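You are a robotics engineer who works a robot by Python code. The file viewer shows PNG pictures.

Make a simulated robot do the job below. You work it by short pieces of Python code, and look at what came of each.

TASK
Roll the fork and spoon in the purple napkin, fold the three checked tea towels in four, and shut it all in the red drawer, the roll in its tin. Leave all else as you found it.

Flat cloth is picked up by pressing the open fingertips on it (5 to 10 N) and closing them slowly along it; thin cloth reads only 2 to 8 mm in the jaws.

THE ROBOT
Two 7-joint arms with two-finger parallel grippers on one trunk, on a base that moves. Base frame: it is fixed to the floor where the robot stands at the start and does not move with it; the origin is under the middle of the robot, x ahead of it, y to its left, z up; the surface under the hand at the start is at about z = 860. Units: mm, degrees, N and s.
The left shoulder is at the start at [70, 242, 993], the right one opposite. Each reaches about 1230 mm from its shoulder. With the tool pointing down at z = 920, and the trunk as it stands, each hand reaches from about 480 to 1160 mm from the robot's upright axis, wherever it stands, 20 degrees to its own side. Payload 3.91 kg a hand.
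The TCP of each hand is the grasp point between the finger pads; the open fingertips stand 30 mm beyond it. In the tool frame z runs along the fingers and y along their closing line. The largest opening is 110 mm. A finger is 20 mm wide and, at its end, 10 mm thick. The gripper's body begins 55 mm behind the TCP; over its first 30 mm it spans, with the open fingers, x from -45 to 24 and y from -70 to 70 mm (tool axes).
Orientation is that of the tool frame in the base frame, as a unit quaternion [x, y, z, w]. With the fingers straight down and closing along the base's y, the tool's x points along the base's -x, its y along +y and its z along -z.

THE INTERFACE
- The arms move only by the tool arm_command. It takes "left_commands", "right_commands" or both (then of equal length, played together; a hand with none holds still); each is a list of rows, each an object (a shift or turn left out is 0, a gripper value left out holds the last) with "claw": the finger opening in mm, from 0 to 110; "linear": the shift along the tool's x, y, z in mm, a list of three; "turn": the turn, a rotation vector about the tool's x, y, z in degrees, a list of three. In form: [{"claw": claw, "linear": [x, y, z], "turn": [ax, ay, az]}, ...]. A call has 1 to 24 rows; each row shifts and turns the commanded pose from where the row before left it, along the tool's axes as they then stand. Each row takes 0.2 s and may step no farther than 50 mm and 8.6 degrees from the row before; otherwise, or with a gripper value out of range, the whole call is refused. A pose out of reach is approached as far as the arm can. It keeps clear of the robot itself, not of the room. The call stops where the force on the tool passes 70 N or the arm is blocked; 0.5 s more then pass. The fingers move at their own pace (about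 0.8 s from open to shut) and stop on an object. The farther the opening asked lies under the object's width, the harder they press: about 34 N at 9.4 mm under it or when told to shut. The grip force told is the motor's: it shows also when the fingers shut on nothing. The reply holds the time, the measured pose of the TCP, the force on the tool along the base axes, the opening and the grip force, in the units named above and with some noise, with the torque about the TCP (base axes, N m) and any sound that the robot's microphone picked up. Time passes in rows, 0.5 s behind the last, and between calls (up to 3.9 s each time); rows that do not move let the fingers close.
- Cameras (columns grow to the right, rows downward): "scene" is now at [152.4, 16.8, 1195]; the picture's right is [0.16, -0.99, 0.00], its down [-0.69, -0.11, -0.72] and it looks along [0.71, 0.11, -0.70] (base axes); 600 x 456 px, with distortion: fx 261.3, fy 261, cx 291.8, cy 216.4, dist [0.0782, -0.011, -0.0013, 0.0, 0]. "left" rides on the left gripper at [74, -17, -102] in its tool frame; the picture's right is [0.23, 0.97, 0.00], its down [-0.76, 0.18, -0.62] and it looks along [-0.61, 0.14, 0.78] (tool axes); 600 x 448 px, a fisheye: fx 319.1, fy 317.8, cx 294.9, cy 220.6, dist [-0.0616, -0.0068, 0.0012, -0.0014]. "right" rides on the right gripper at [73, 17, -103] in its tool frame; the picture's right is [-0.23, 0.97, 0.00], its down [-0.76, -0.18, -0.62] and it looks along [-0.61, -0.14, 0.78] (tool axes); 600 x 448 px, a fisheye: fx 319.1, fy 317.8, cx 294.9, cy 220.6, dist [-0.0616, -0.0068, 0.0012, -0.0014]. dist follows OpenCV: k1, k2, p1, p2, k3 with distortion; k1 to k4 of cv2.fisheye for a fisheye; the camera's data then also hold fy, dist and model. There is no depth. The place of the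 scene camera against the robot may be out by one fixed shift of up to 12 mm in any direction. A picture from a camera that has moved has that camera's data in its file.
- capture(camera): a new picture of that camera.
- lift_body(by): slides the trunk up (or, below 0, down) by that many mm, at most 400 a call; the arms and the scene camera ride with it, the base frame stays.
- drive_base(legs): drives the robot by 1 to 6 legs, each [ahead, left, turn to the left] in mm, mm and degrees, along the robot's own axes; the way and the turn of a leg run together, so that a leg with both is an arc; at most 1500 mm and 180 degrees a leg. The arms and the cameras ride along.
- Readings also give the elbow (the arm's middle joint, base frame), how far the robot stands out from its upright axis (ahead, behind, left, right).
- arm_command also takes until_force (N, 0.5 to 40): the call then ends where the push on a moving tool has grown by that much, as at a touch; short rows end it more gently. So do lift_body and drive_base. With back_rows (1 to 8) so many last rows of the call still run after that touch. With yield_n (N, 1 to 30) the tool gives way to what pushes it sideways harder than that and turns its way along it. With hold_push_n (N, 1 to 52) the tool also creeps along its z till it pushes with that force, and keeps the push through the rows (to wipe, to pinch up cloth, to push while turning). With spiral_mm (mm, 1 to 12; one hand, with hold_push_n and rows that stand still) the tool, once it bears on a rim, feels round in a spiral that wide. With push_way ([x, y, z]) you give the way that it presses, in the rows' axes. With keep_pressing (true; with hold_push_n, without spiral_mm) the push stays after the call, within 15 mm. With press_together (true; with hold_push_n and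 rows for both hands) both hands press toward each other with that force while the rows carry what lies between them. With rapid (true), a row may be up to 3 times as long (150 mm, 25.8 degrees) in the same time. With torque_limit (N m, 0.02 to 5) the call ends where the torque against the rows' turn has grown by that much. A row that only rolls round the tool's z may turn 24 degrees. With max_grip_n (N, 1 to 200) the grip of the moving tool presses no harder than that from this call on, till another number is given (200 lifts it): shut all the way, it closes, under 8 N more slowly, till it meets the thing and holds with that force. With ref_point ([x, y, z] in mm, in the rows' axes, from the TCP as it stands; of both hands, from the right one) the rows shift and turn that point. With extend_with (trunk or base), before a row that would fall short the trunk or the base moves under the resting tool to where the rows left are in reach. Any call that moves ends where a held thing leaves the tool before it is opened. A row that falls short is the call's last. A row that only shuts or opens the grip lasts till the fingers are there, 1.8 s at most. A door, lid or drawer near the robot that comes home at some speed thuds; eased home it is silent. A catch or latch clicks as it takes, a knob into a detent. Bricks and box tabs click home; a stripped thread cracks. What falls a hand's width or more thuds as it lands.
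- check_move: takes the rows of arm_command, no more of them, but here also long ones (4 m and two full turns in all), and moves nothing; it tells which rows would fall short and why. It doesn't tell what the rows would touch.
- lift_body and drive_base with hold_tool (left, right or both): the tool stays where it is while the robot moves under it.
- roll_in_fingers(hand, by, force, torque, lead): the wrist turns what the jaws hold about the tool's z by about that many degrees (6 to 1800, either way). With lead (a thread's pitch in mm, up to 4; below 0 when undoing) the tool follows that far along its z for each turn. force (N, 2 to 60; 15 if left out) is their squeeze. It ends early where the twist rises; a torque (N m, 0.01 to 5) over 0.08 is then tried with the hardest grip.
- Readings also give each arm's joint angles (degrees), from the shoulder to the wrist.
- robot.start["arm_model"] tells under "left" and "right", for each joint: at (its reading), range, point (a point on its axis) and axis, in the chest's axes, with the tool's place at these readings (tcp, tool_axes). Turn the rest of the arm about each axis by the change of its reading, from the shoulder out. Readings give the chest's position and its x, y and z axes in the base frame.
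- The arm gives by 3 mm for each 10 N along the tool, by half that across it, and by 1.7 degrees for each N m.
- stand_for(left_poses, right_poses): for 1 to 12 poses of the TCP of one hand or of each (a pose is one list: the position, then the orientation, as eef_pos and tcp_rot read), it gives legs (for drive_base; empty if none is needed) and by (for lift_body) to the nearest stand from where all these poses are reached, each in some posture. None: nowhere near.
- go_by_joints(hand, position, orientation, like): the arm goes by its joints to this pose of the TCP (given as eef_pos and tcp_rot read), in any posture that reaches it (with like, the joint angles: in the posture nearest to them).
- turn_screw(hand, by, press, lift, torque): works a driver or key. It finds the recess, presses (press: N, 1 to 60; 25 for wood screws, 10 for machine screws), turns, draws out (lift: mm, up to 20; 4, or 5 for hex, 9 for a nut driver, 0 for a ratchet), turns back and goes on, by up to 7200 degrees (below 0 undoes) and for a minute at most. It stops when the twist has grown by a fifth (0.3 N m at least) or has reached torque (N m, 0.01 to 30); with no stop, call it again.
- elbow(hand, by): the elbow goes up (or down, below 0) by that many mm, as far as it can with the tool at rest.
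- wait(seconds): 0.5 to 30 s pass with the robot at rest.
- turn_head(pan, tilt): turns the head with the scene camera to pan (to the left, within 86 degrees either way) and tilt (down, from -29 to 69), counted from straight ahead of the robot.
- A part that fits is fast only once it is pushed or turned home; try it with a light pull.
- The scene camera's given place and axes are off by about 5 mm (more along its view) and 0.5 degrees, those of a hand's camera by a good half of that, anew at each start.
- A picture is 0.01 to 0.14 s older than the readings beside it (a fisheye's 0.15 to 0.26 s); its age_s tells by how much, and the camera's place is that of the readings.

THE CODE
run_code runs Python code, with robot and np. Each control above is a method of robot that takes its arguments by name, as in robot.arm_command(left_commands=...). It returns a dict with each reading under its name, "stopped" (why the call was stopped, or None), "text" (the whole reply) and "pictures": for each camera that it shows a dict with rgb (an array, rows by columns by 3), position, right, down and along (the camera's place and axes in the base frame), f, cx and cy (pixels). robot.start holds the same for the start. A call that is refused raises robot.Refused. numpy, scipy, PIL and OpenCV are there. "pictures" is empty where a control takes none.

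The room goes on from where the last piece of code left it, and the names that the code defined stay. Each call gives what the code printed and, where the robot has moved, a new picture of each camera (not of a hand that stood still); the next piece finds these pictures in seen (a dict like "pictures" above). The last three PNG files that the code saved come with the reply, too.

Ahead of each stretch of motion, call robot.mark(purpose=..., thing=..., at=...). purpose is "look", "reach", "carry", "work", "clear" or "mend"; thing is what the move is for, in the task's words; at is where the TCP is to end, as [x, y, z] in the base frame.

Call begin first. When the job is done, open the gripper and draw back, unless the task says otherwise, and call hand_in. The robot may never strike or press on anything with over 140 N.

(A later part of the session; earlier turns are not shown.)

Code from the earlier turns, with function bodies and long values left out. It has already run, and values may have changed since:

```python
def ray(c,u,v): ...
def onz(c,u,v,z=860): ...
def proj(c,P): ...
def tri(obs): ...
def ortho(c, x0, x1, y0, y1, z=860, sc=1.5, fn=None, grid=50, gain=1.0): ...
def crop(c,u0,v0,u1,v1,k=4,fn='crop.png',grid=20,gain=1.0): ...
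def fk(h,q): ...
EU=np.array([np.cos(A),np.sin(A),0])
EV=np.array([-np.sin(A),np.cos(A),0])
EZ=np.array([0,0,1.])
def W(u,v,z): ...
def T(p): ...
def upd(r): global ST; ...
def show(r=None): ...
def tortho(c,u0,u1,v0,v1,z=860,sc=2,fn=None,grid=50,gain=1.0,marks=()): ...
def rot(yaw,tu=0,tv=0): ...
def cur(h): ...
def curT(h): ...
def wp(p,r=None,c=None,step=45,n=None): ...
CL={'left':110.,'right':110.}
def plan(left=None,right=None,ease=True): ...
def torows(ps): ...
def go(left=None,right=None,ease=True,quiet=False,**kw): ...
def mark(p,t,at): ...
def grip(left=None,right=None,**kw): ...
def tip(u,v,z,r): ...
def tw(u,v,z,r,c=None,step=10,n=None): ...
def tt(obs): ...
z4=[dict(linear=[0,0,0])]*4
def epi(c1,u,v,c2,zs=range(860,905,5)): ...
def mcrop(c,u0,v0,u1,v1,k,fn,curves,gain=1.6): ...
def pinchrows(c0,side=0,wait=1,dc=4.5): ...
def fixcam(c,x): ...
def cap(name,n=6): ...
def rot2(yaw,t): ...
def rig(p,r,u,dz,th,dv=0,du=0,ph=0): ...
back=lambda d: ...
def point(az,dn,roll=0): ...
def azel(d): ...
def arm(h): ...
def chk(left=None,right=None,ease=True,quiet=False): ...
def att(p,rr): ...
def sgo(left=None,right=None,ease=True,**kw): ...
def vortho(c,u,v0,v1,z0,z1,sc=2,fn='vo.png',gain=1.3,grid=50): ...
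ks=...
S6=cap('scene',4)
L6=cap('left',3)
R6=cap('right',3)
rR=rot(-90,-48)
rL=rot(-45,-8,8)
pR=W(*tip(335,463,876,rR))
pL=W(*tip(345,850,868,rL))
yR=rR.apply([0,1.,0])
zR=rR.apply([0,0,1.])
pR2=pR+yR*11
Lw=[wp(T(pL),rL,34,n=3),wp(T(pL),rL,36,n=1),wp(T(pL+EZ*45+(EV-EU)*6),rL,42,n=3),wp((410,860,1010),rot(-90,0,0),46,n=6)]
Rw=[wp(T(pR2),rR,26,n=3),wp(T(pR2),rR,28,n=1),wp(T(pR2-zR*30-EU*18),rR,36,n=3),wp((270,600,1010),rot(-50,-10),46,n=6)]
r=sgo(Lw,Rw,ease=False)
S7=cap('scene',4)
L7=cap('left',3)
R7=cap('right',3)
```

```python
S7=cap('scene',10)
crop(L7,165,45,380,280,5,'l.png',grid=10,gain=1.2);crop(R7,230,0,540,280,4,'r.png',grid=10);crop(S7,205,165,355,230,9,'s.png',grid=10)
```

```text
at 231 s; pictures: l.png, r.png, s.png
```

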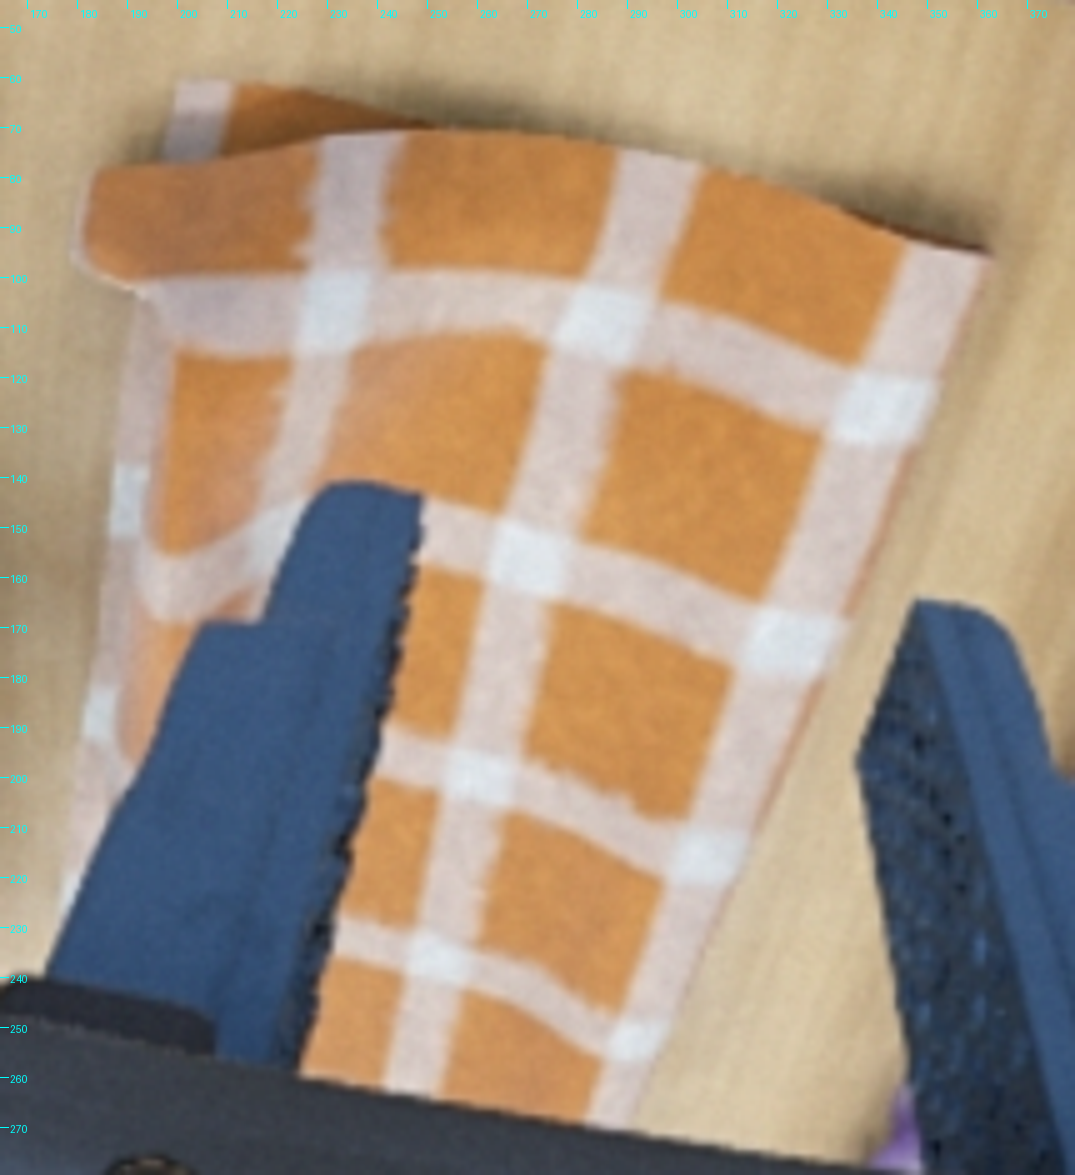

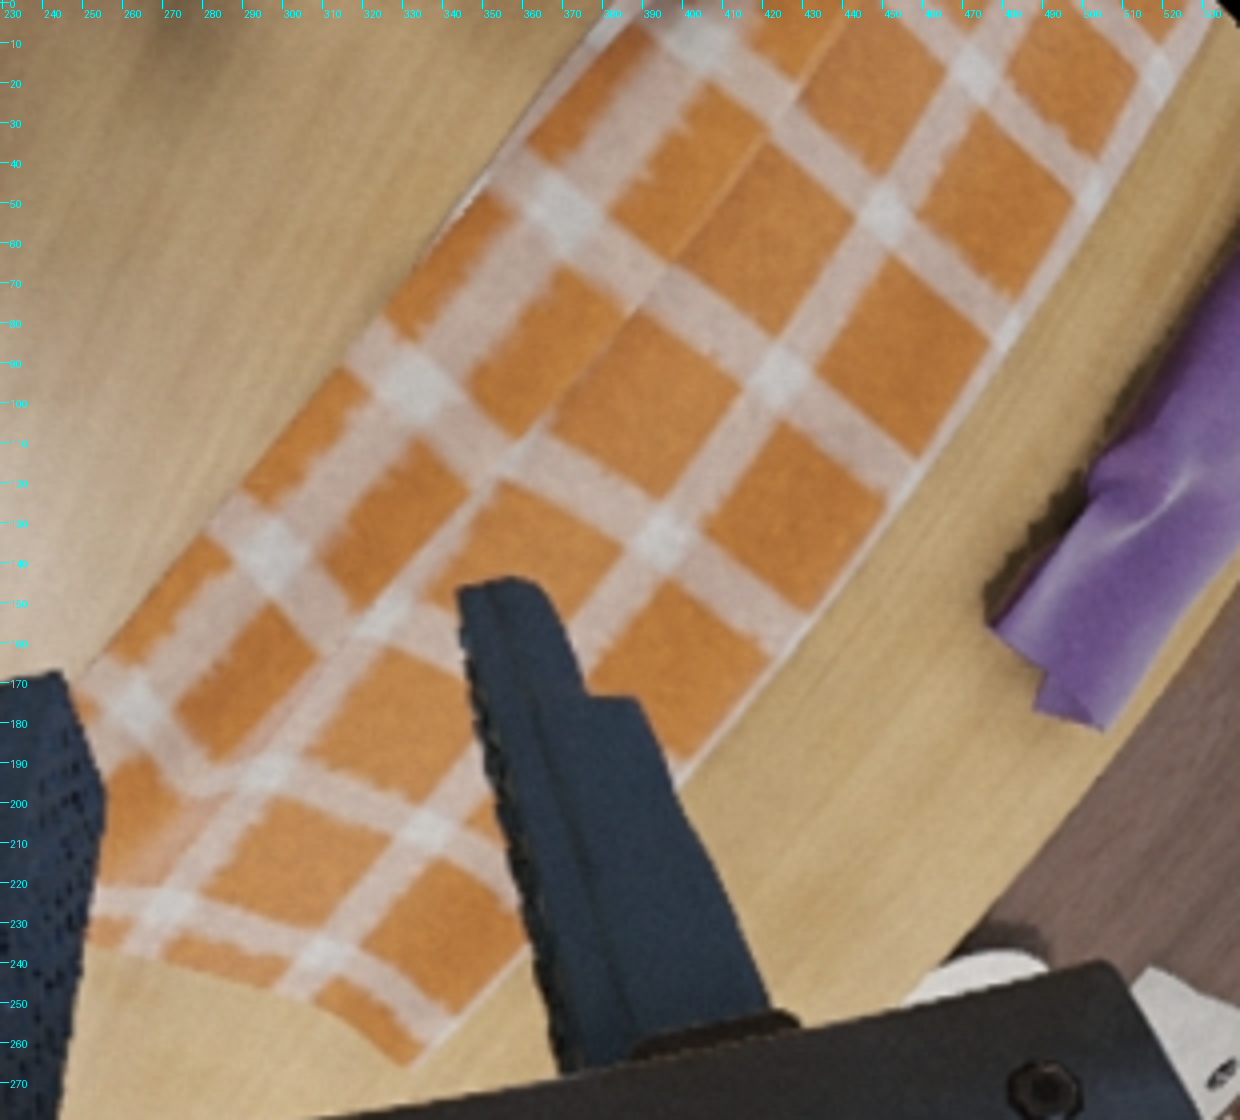

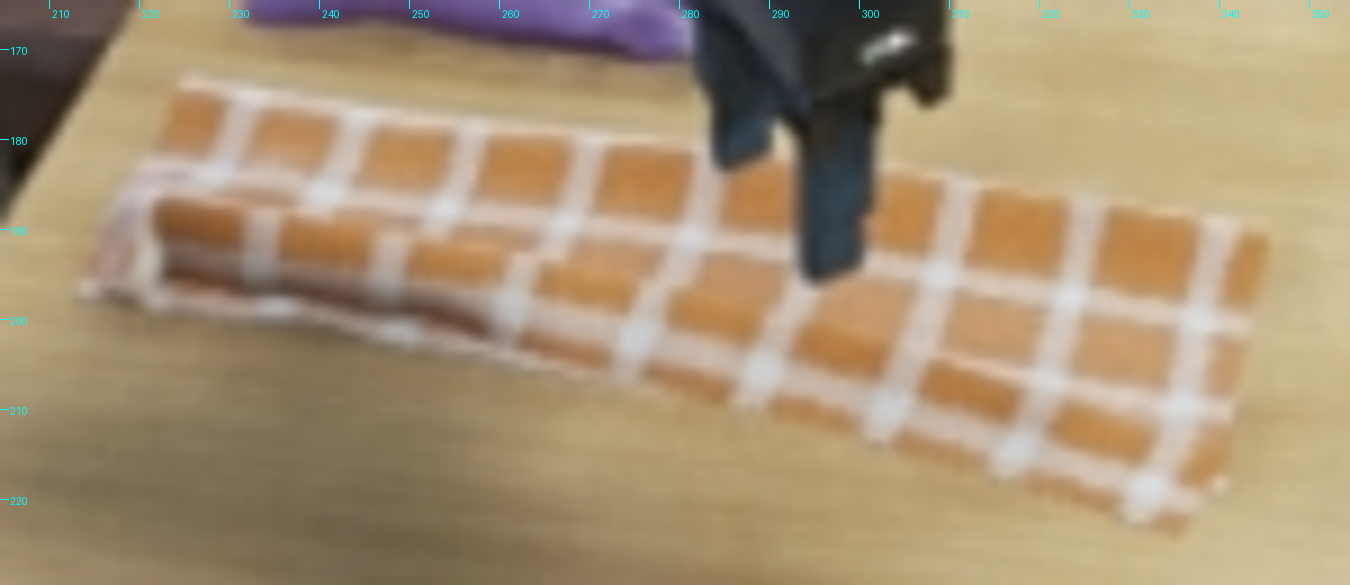

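```python
P={'row1 v665':[(R7,369,53),(S7,275.5,202.3)],'row1 v615':[(R7,333,96),(S7,289.3,206)],'row1 v565':[(R7,298,139),(S7,303.3,210)],'row1 v515':[(R7,263,176),(S7,317,214.8)],
'row2 v515':[(R7,296,193),(S7,321,207)],'row2 v465':[(R7,272,226),(S7,336,209.5)],'row3 v465':[(R7,311,238),(S7,337.5,200)],'row3 v615':[(R7,425,93),(L7,249,235),(S7,281,191)],
'row3 v850':[(L7,283,108),(S7,228,184)],'fold v850':[(L7,339,126),(S7,231.5,175)],'fold left end':[(L7,361,95),(S7,224.5,173)],'fold right end':[(R7,331,265),(S7,345.5,190)],
'row2 v850':[(L7,229,108),(S7,225,184.5)],'row1 v850':[(L7,178,97),(S7,221,194)],'botL':[(L7,198,61),(S7,213,197)]}
for k,a in P.items(): print(k,*tt(a))
for x,y in[(336,224),(341,218),(332,220)]: print(T(onz(S7,x,y,862)).round())
```

```text
row1 v665 [328.6 665.4 866.7] [1.3 1.3]
row1 v615 [323.  617.3 862.7] [0.8 0.8]
row1 v565 [315.2 568.6 860.5] [0.3 0.3]
row1 v515 [302.  521.9 860. ] [1.1 1.1]
row2 v515 [341.8 512.9 858.6] [0.4 0.4]
row2 v465 [338.  463.6 858.5] [0.1 0.1]
row3 v465 [387.9 460.5 857.8] [0.7 0.7]
row3 v615 [408.1 668.7 839.2] [ 8.5 19.6 11.3]
row3 v850 [401.5 852.9 862.4] [1. 1.]
fold v850 [447.2 852.4 870.7] [2.8 2.8]
fold left end [457.1 882.9 868.5] [2.8 2.8]
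fold right end [426.7 437.3 872.2] [0.6 0.6]
row2 v850 [363.3 849.8 887.5] [3.1 3.1]
row1 v850 [320.3 850.3 880.7] [3.8 3.8]
botL [325.5 880.6 860.2] [0.1 0.1]
[268. 461. 862.]
[297. 447. 862.]
[284. 474. 862.]
at 231 s; pictures: none, as the robot has not moved
```

```python
mark('mend','orange tea towel',(288,486,925))
Lw=[wp((345,857,945),rot(-90),64,25)];Rw=[wp((286,486,935),rot(-17),40,25)]
r=sgo(Lw,Rw)
L8=cap('left',3);R8=cap('right',3);tortho(R8,240,400,410,570,861,6,'o.png',grid=20);crop(L8,180,0,440,280,4,'l.png',grid=10,gain=1.2)
```

```text
left T [344.2 856.7 945.5] w 64.0 g 0.0 F [0.4, 0.2, -0.3] q [100, 54, -114, 97, 93, -73, -49]
right T [286.8 486.2 935.6] w 42.0 g 0.0 F [-0.3, 0.2, 0.2] q [105, 21, -121, 101, -81, 62, -90]
at 234 s; pictures: scene, right, left, o.png, l.png
```

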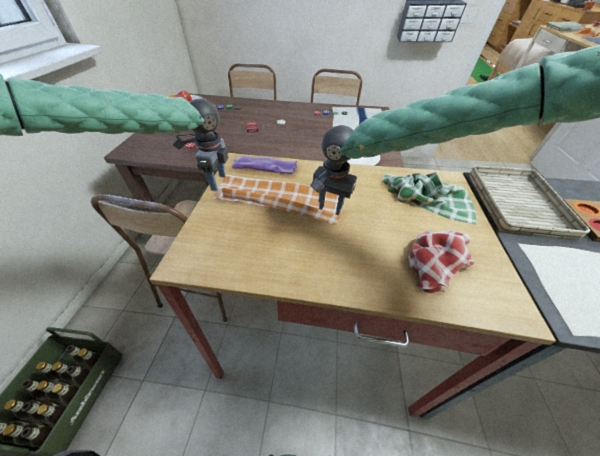

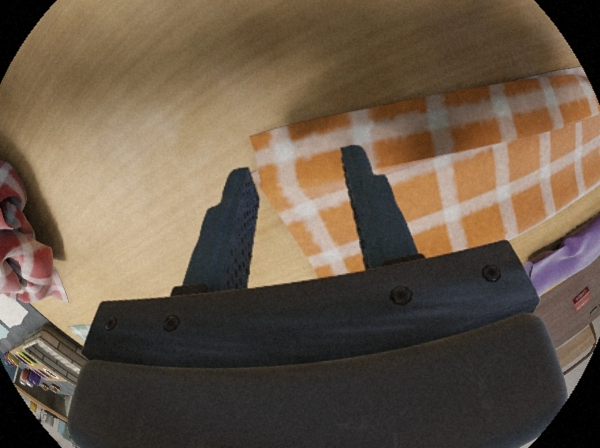

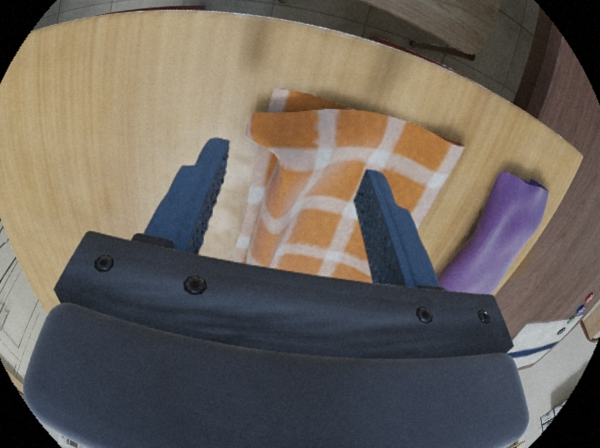

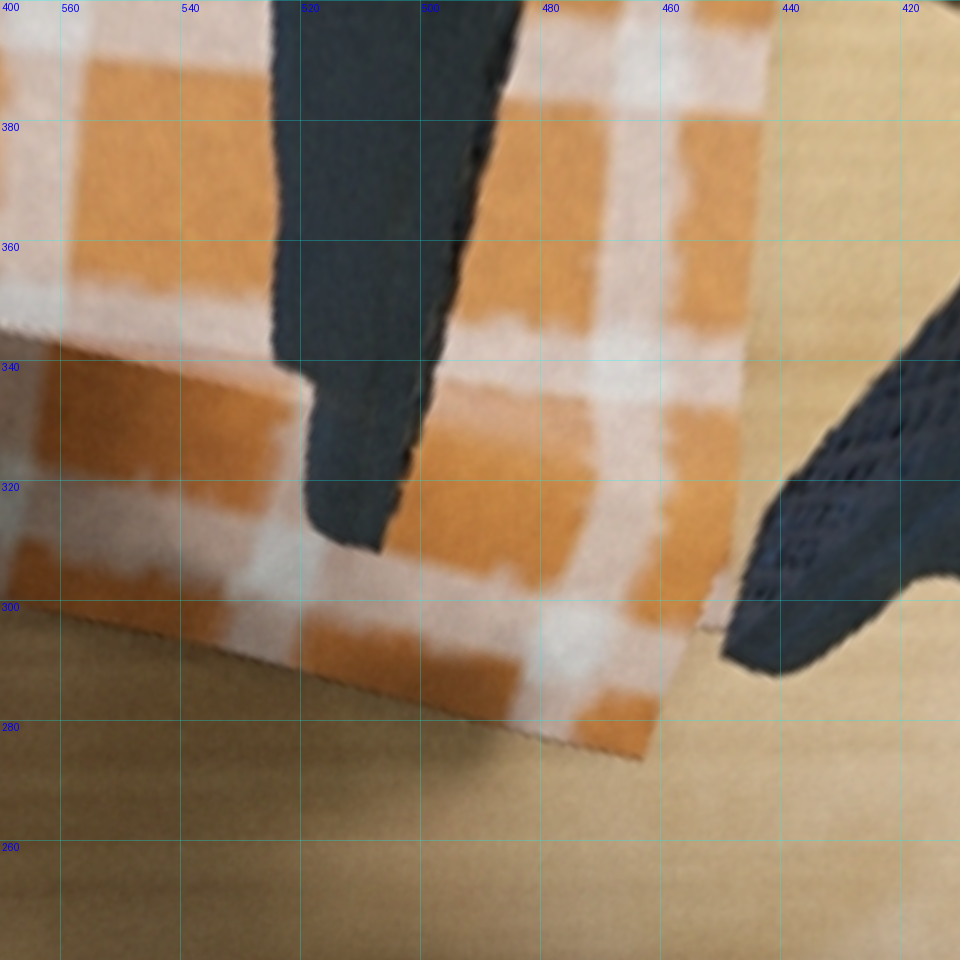

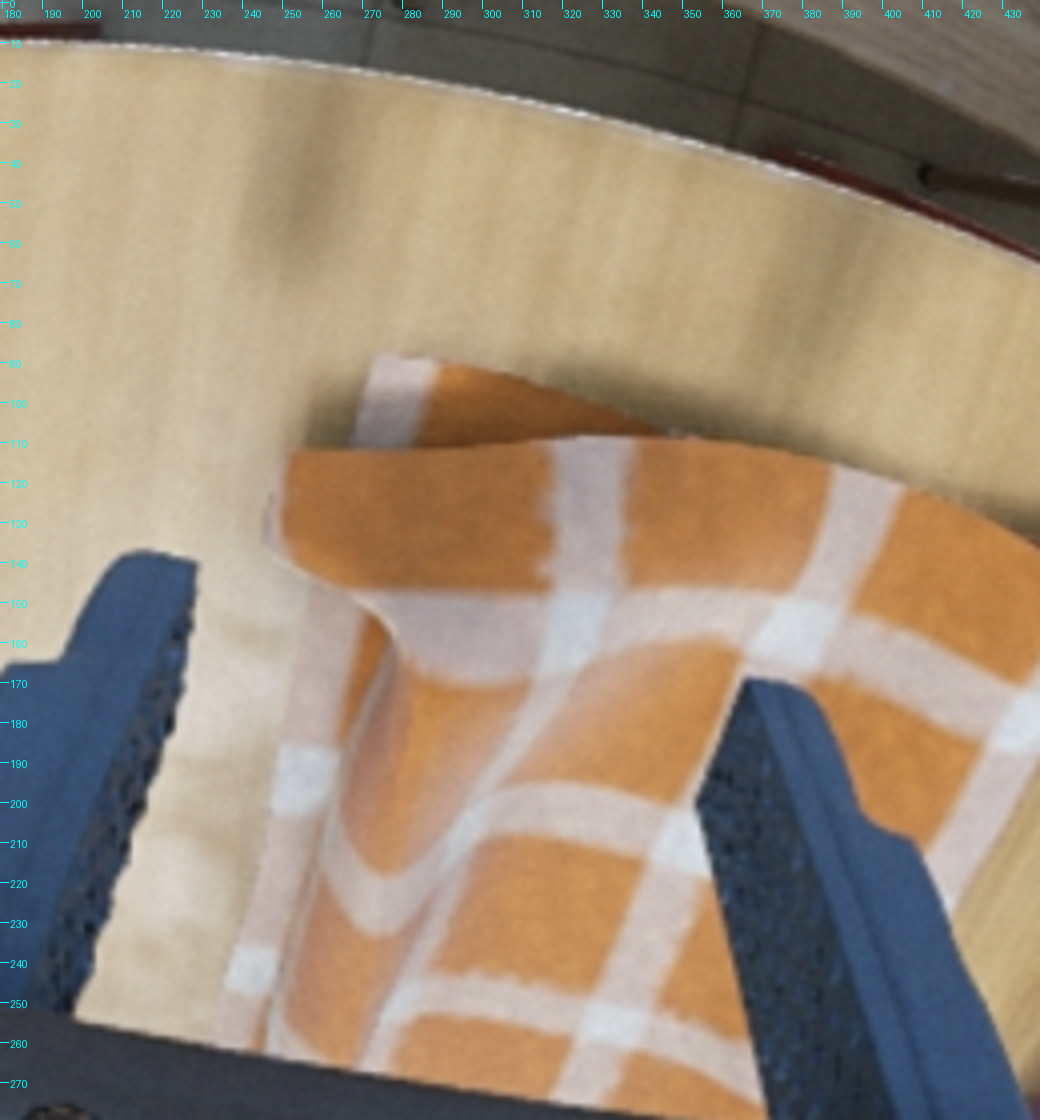

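```python
mark('mend','orange tea towel',(284.5,490,891))
r=sgo([wp((344,856,902),rot(-90),64,15)],[wp((284.5,490,892),rot(-15),36,15)],quiet=True)
r=upd(robot.arm_command(left_commands=pinchrows(64,0,0,10)));CL['left']=0.
r=upd(robot.arm_command(right_commands=z4+pinchrows(36,0,0,4.5),hold_push_n=8));CL['right']=0.;show(r)
L8=cap('left',2);R8=cap('right',2);crop(R8,180,40,440,280,4,'r.png',grid=10,gain=1.2);crop(L8,180,0,440,280,4,'l.png',grid=10,gain=1.2)
```

```text
left T [344.3 856.4 901.8] w 3.0 g 34.0 F [0.4, -1.2, 0.3] q [97, 53, -115, 95, 92, -70, -49]
right T [284.4 490.1 892.4] w 0.0 g 16.5 F [0.2, 0.8, 8.3] q [102, 20, -122, 99, -84, 60, -91]
at 248 s; pictures: scene, right, left, r.png, l.png
```

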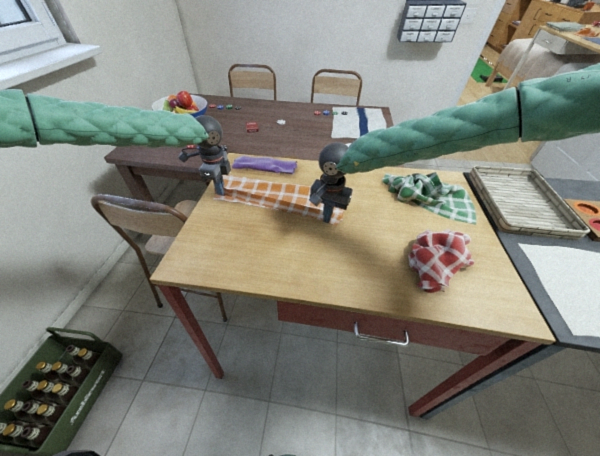

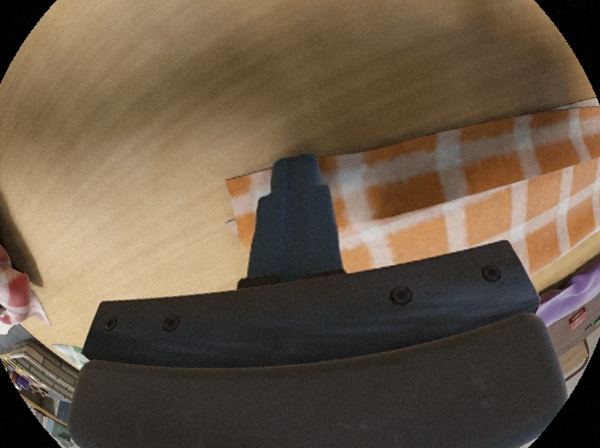

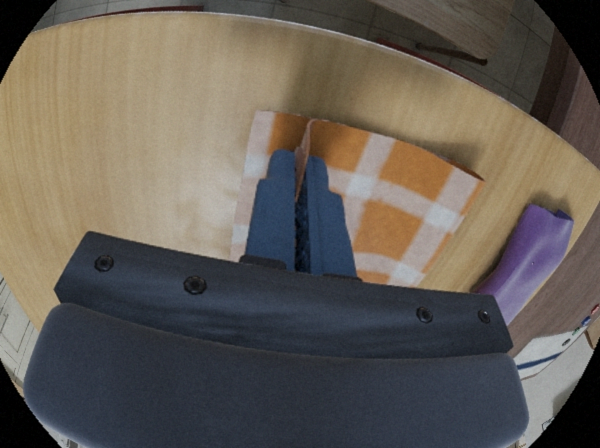

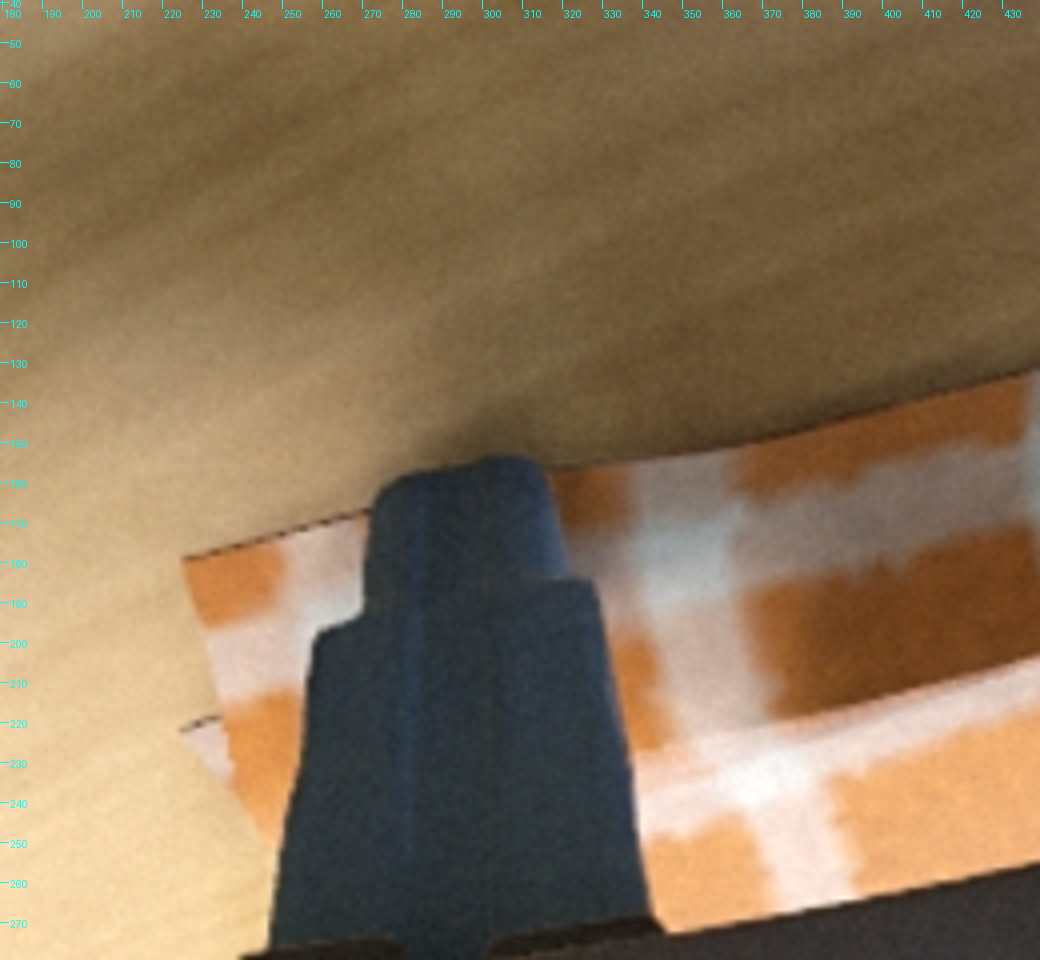

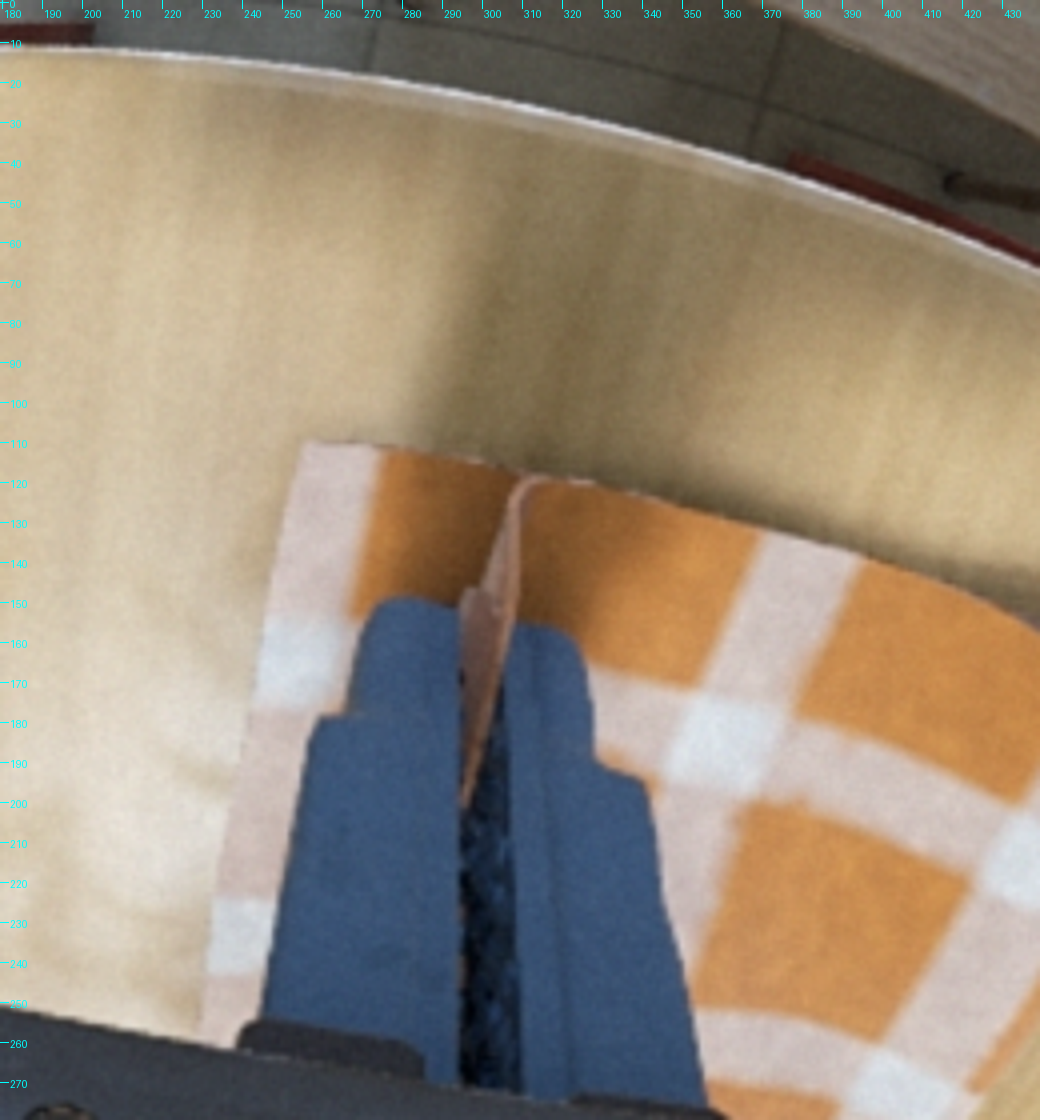

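```python
rR=rot2(-103,0)
for t in(3,-3):
    rr=rot2(-103,t);y=rr.apply([0,1.,0]);print(t,y@EU,y[2])
rR=rot2(-103,3) if rot2(-103,3).apply([0,1.,0])[2]>0 else rot2(-103,-3)
mark('mend','orange tea towel',(313,520,892))
r=sgo(None,[wp((286,492,912),rot(-25),20,n=2),wp((312,520,920),rR,62,n=9),tw(314,520,862.6,rR,62,10)],ease=False)
R8=cap('right',2);crop(R8,180,40,440,280,4,'r.png',grid=10,gain=1.2)
```

```text
3 0.9730347244752636 -0.05233595624294385
-3 0.9730347244752636 0.05233595624294385
left T [344.1 856.6 902. ] w 3.0 g 33.8 F [0.8, 0.2, 0.0] q [97, 53, -115, 96, 92, -70, -49]
right T [312.7 520.3 891.9] w 61.6 g 0.1 F [1.4, 1.1, 6.4] q [104, 14, -127, 94, -80, 56, -3]
at 251 s; pictures: scene, right, r.png
```

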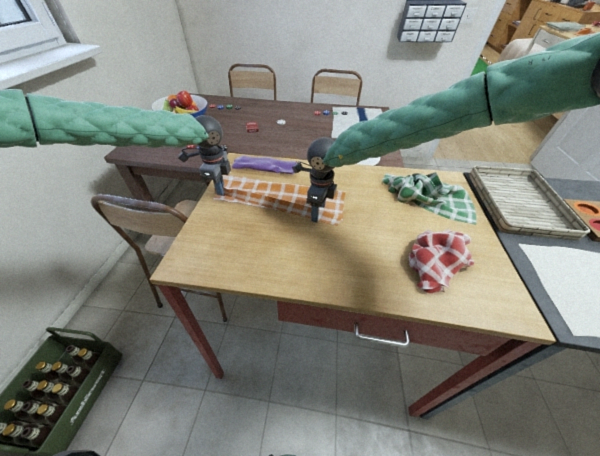

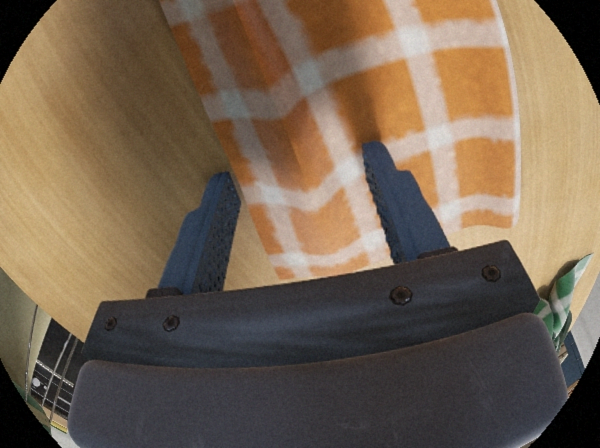

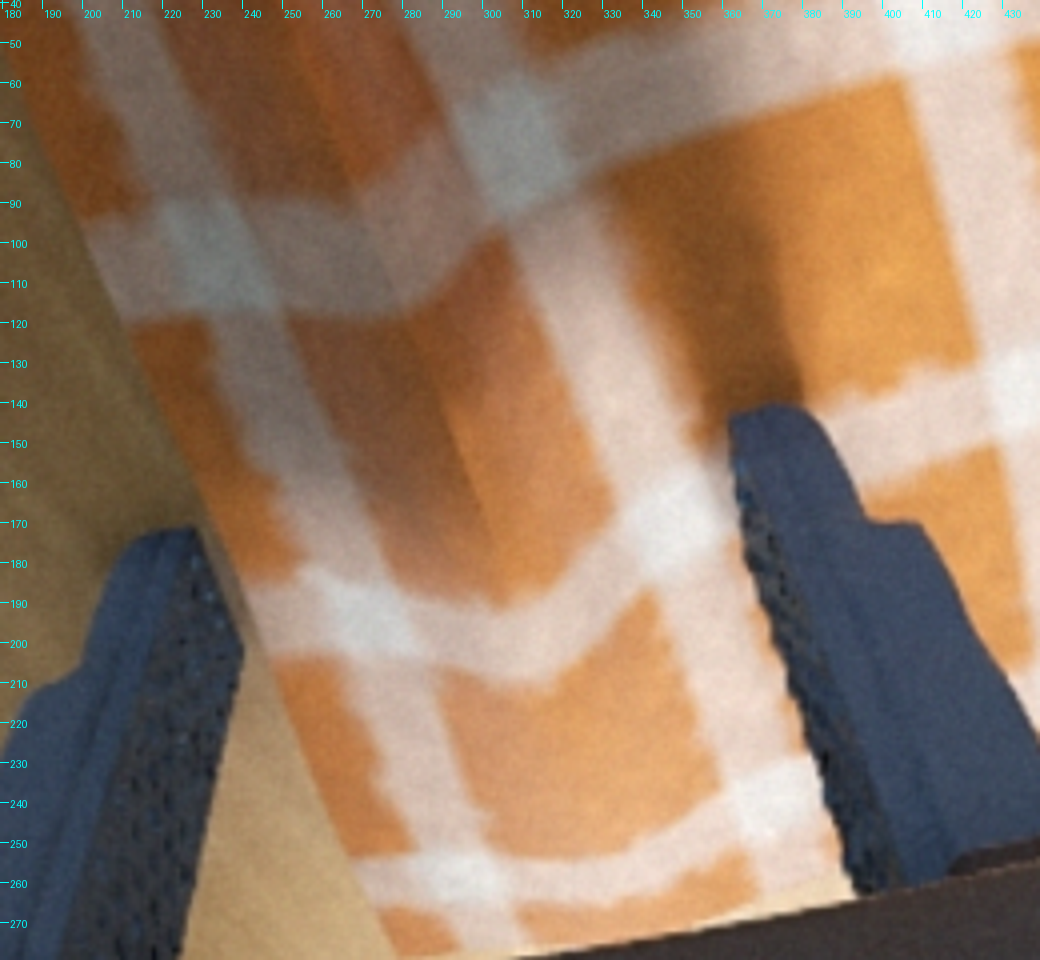

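```python
rows=[dict(linear=[0,0,-2.3])]+[dict(claw=float(c),linear=[0,0,0]) for c in(54,46,38,34)]+[dict(claw=30.,linear=[0,0,-3.]),dict(claw=24.,linear=[0,0,-0.5]),dict(claw=16.,linear=[0,0,0]),dict(claw=9.,linear=[0,0,0]),dict(claw=0.,linear=[0,0,0]),dict(linear=[0,0,0])]
r=upd(robot.arm_command(right_commands=rows));CL['right']=0.;show(r)
R8=cap('right',2);crop(R8,180,0,440,280,4,'r.png',grid=10,gain=1.2)
```

```text
left T [344.4 856.5 901.7] w 3.0 g 34.0 F [0.3, -0.5, 0.4] q [97, 53, -115, 96, 92, -70, -49]
right T [312.1 520.  895.4] w 9.3 g 33.6 F [-0.4, 1.1, 0.3] q [105, 14, -127, 95, -80, 57, -3]
at 255 s; pictures: scene, right, r.png
```

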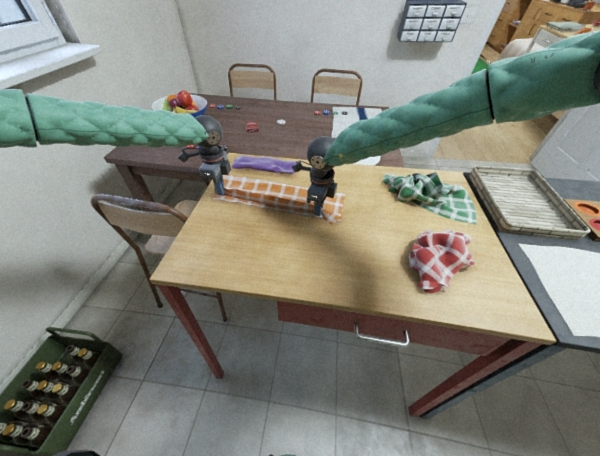

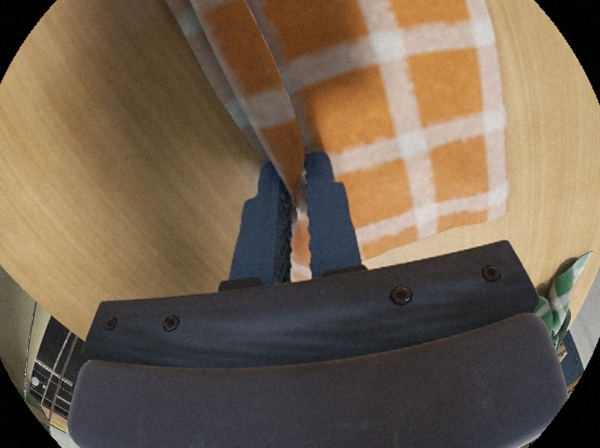

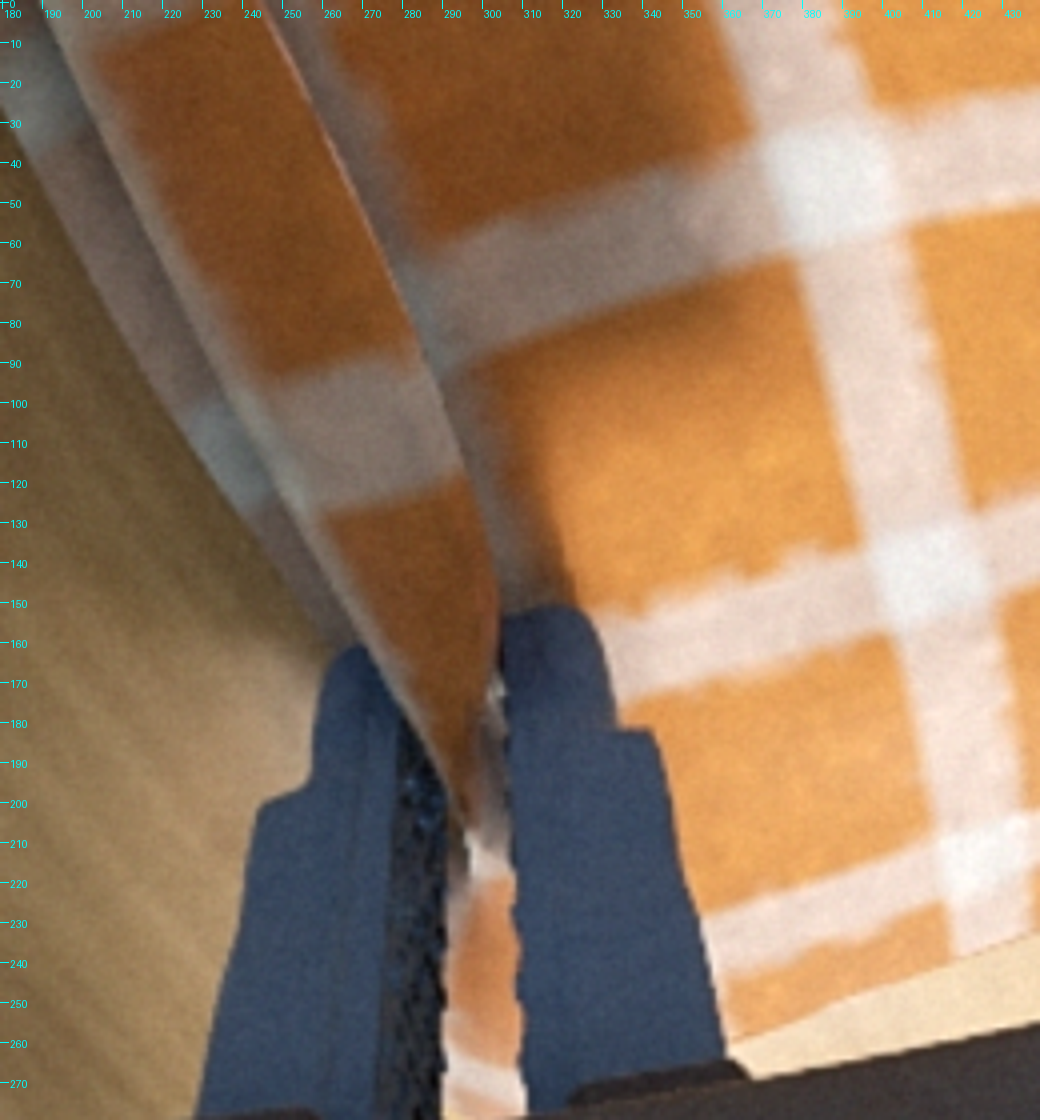

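```python
mark('mend','orange tea towel',(350,520,930))
r=sgo([tw(378,855,903,rot(-90),None,12)],[tw(350,517,900,rot(-97),None,12)])
S8=cap('scene',4);R8=cap('right',2);crop(R8,130,0,440,280,4,'r.png',grid=10,gain=1.2);crop(S8,205,155,365,230,8,'s.png',grid=10)
```

```text
left T [377.8 855.6 933.6] w 3.0 g 34.2 F [0.5, -1.7, -0.4] q [98, 51, -113, 92, 94, -73, -51]
right T [350.2 517.3 929.7] w 9.3 g 33.7 F [-0.6, 2.1, -0.2] q [104, 15, -123, 89, -75, 62, -16]
at 257 s; pictures: scene, right, left, r.png, s.png
```

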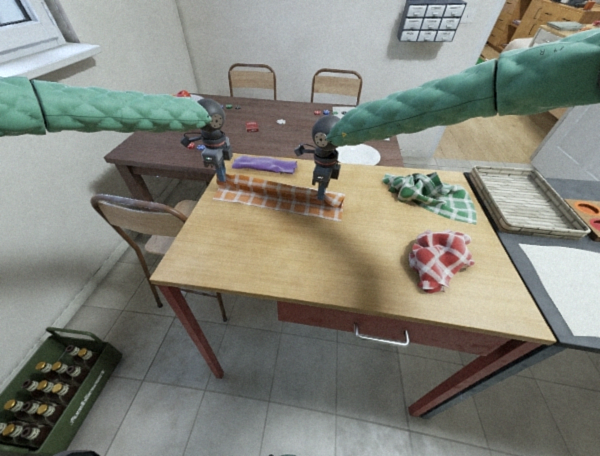

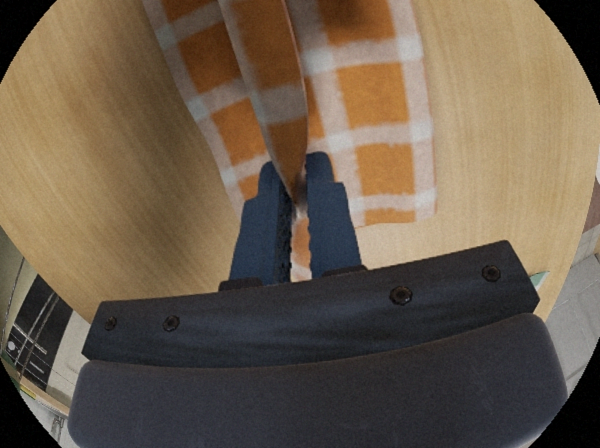

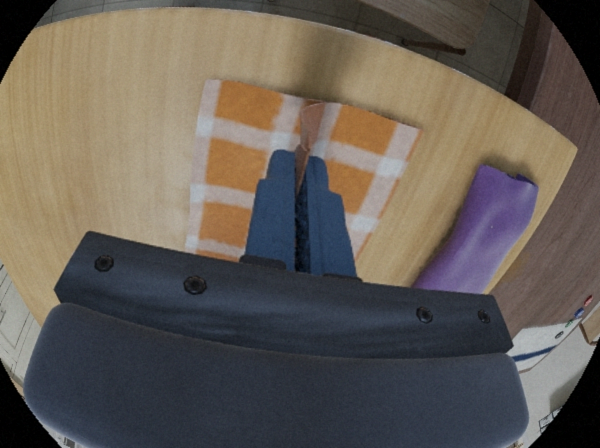

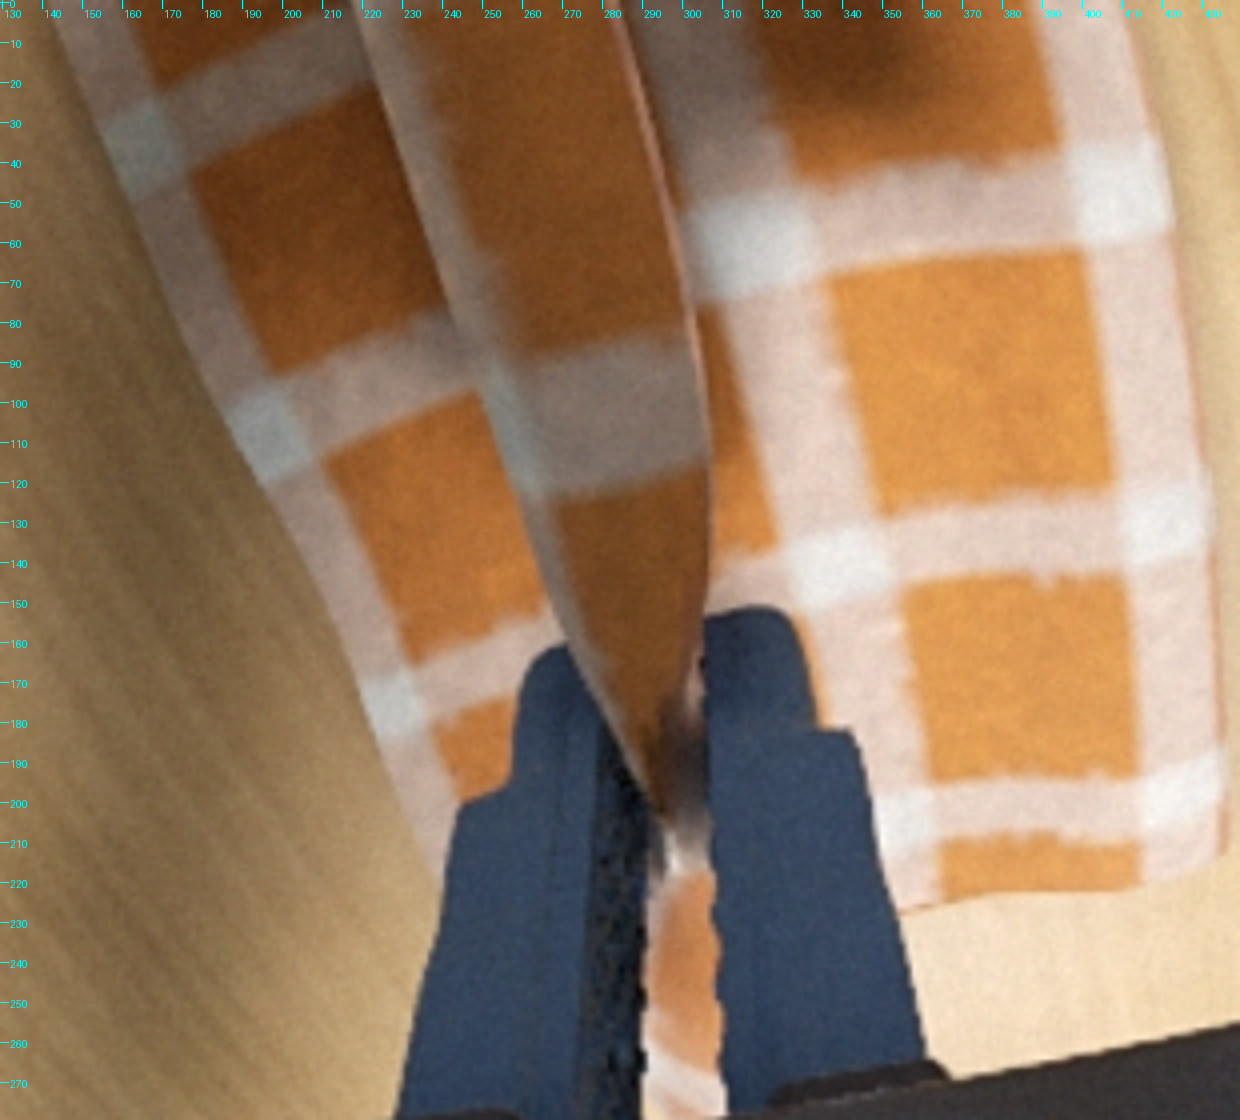

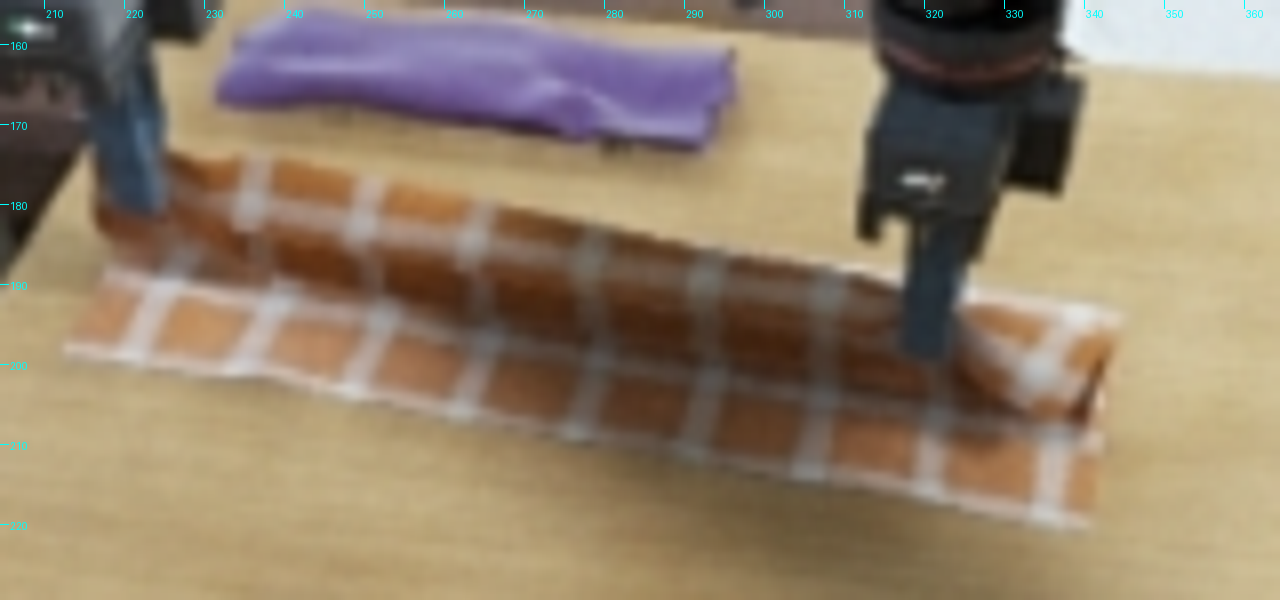

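```python
L8=cap('left',3)
for c,x,y in[(R8,155,40),(R8,188,110),(R8,220,177),(L8,207,79),(L8,197,125),(L8,191,190),(S8,341,220.5),(S8,212,198.5)]: print(T(onz(c,x,y,862)).round(1))
print('fold R',tt([(R8,434,212),(S8,345,194)]),'fold L',T(onz(L8,420,128,874)).round())
```

```text
[301.7 609.  862. ]
[300.3 560.  862. ]
[297.6 511.5 862. ]
[320.8 882.4 862. ]
[318.3 852.5 862. ]
[317.7 804.3 862. ]
[289.  445.2 862. ]
[319. 881. 862.]
fold R (array([425.8, 434.7, 860.4]), array([1.7, 1.7])) fold L [444. 886. 874.]
at 257 s; pictures: none, as the robot has not moved
```

```python
ks=[((410,516,942),(432,853,953)),((468,515,952),(490,852,966)),((420,516,932),(432,852,937)),((378,517,891),(386,853,891))]
Rw=[tw(*a,rot(-94),None,20) for a,b in ks];Lw=[tw(*b,rot(-94),None,20) for a,b in ks]
mark('mend','orange tea towel',(378,517,921))
r=sgo(Lw,Rw)
S8=cap('scene',4);R8=cap('right',2);L8=cap('left',2);crop(R8,100,0,480,280,3,'r.png',grid=10,gain=1.2);crop(L8,150,0,480,280,3,'l.png',grid=10,gain=1.2);crop(S8,205,155,365,230,8,'s.png',grid=10)
```

```text
left T [385.6 853.3 920.2] w 3.0 g 33.9 F [0.6, -0.7, -0.2] q [97, 50, -113, 90, 94, -72, -56]
right T [378.  516.7 920.8] w 9.3 g 34.0 F [-0.4, 0.9, -0.1] q [102, 14, -122, 84, -74, 63, -23]
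at 261 s; pictures: scene, right, left, r.png, l.png, s.png
```

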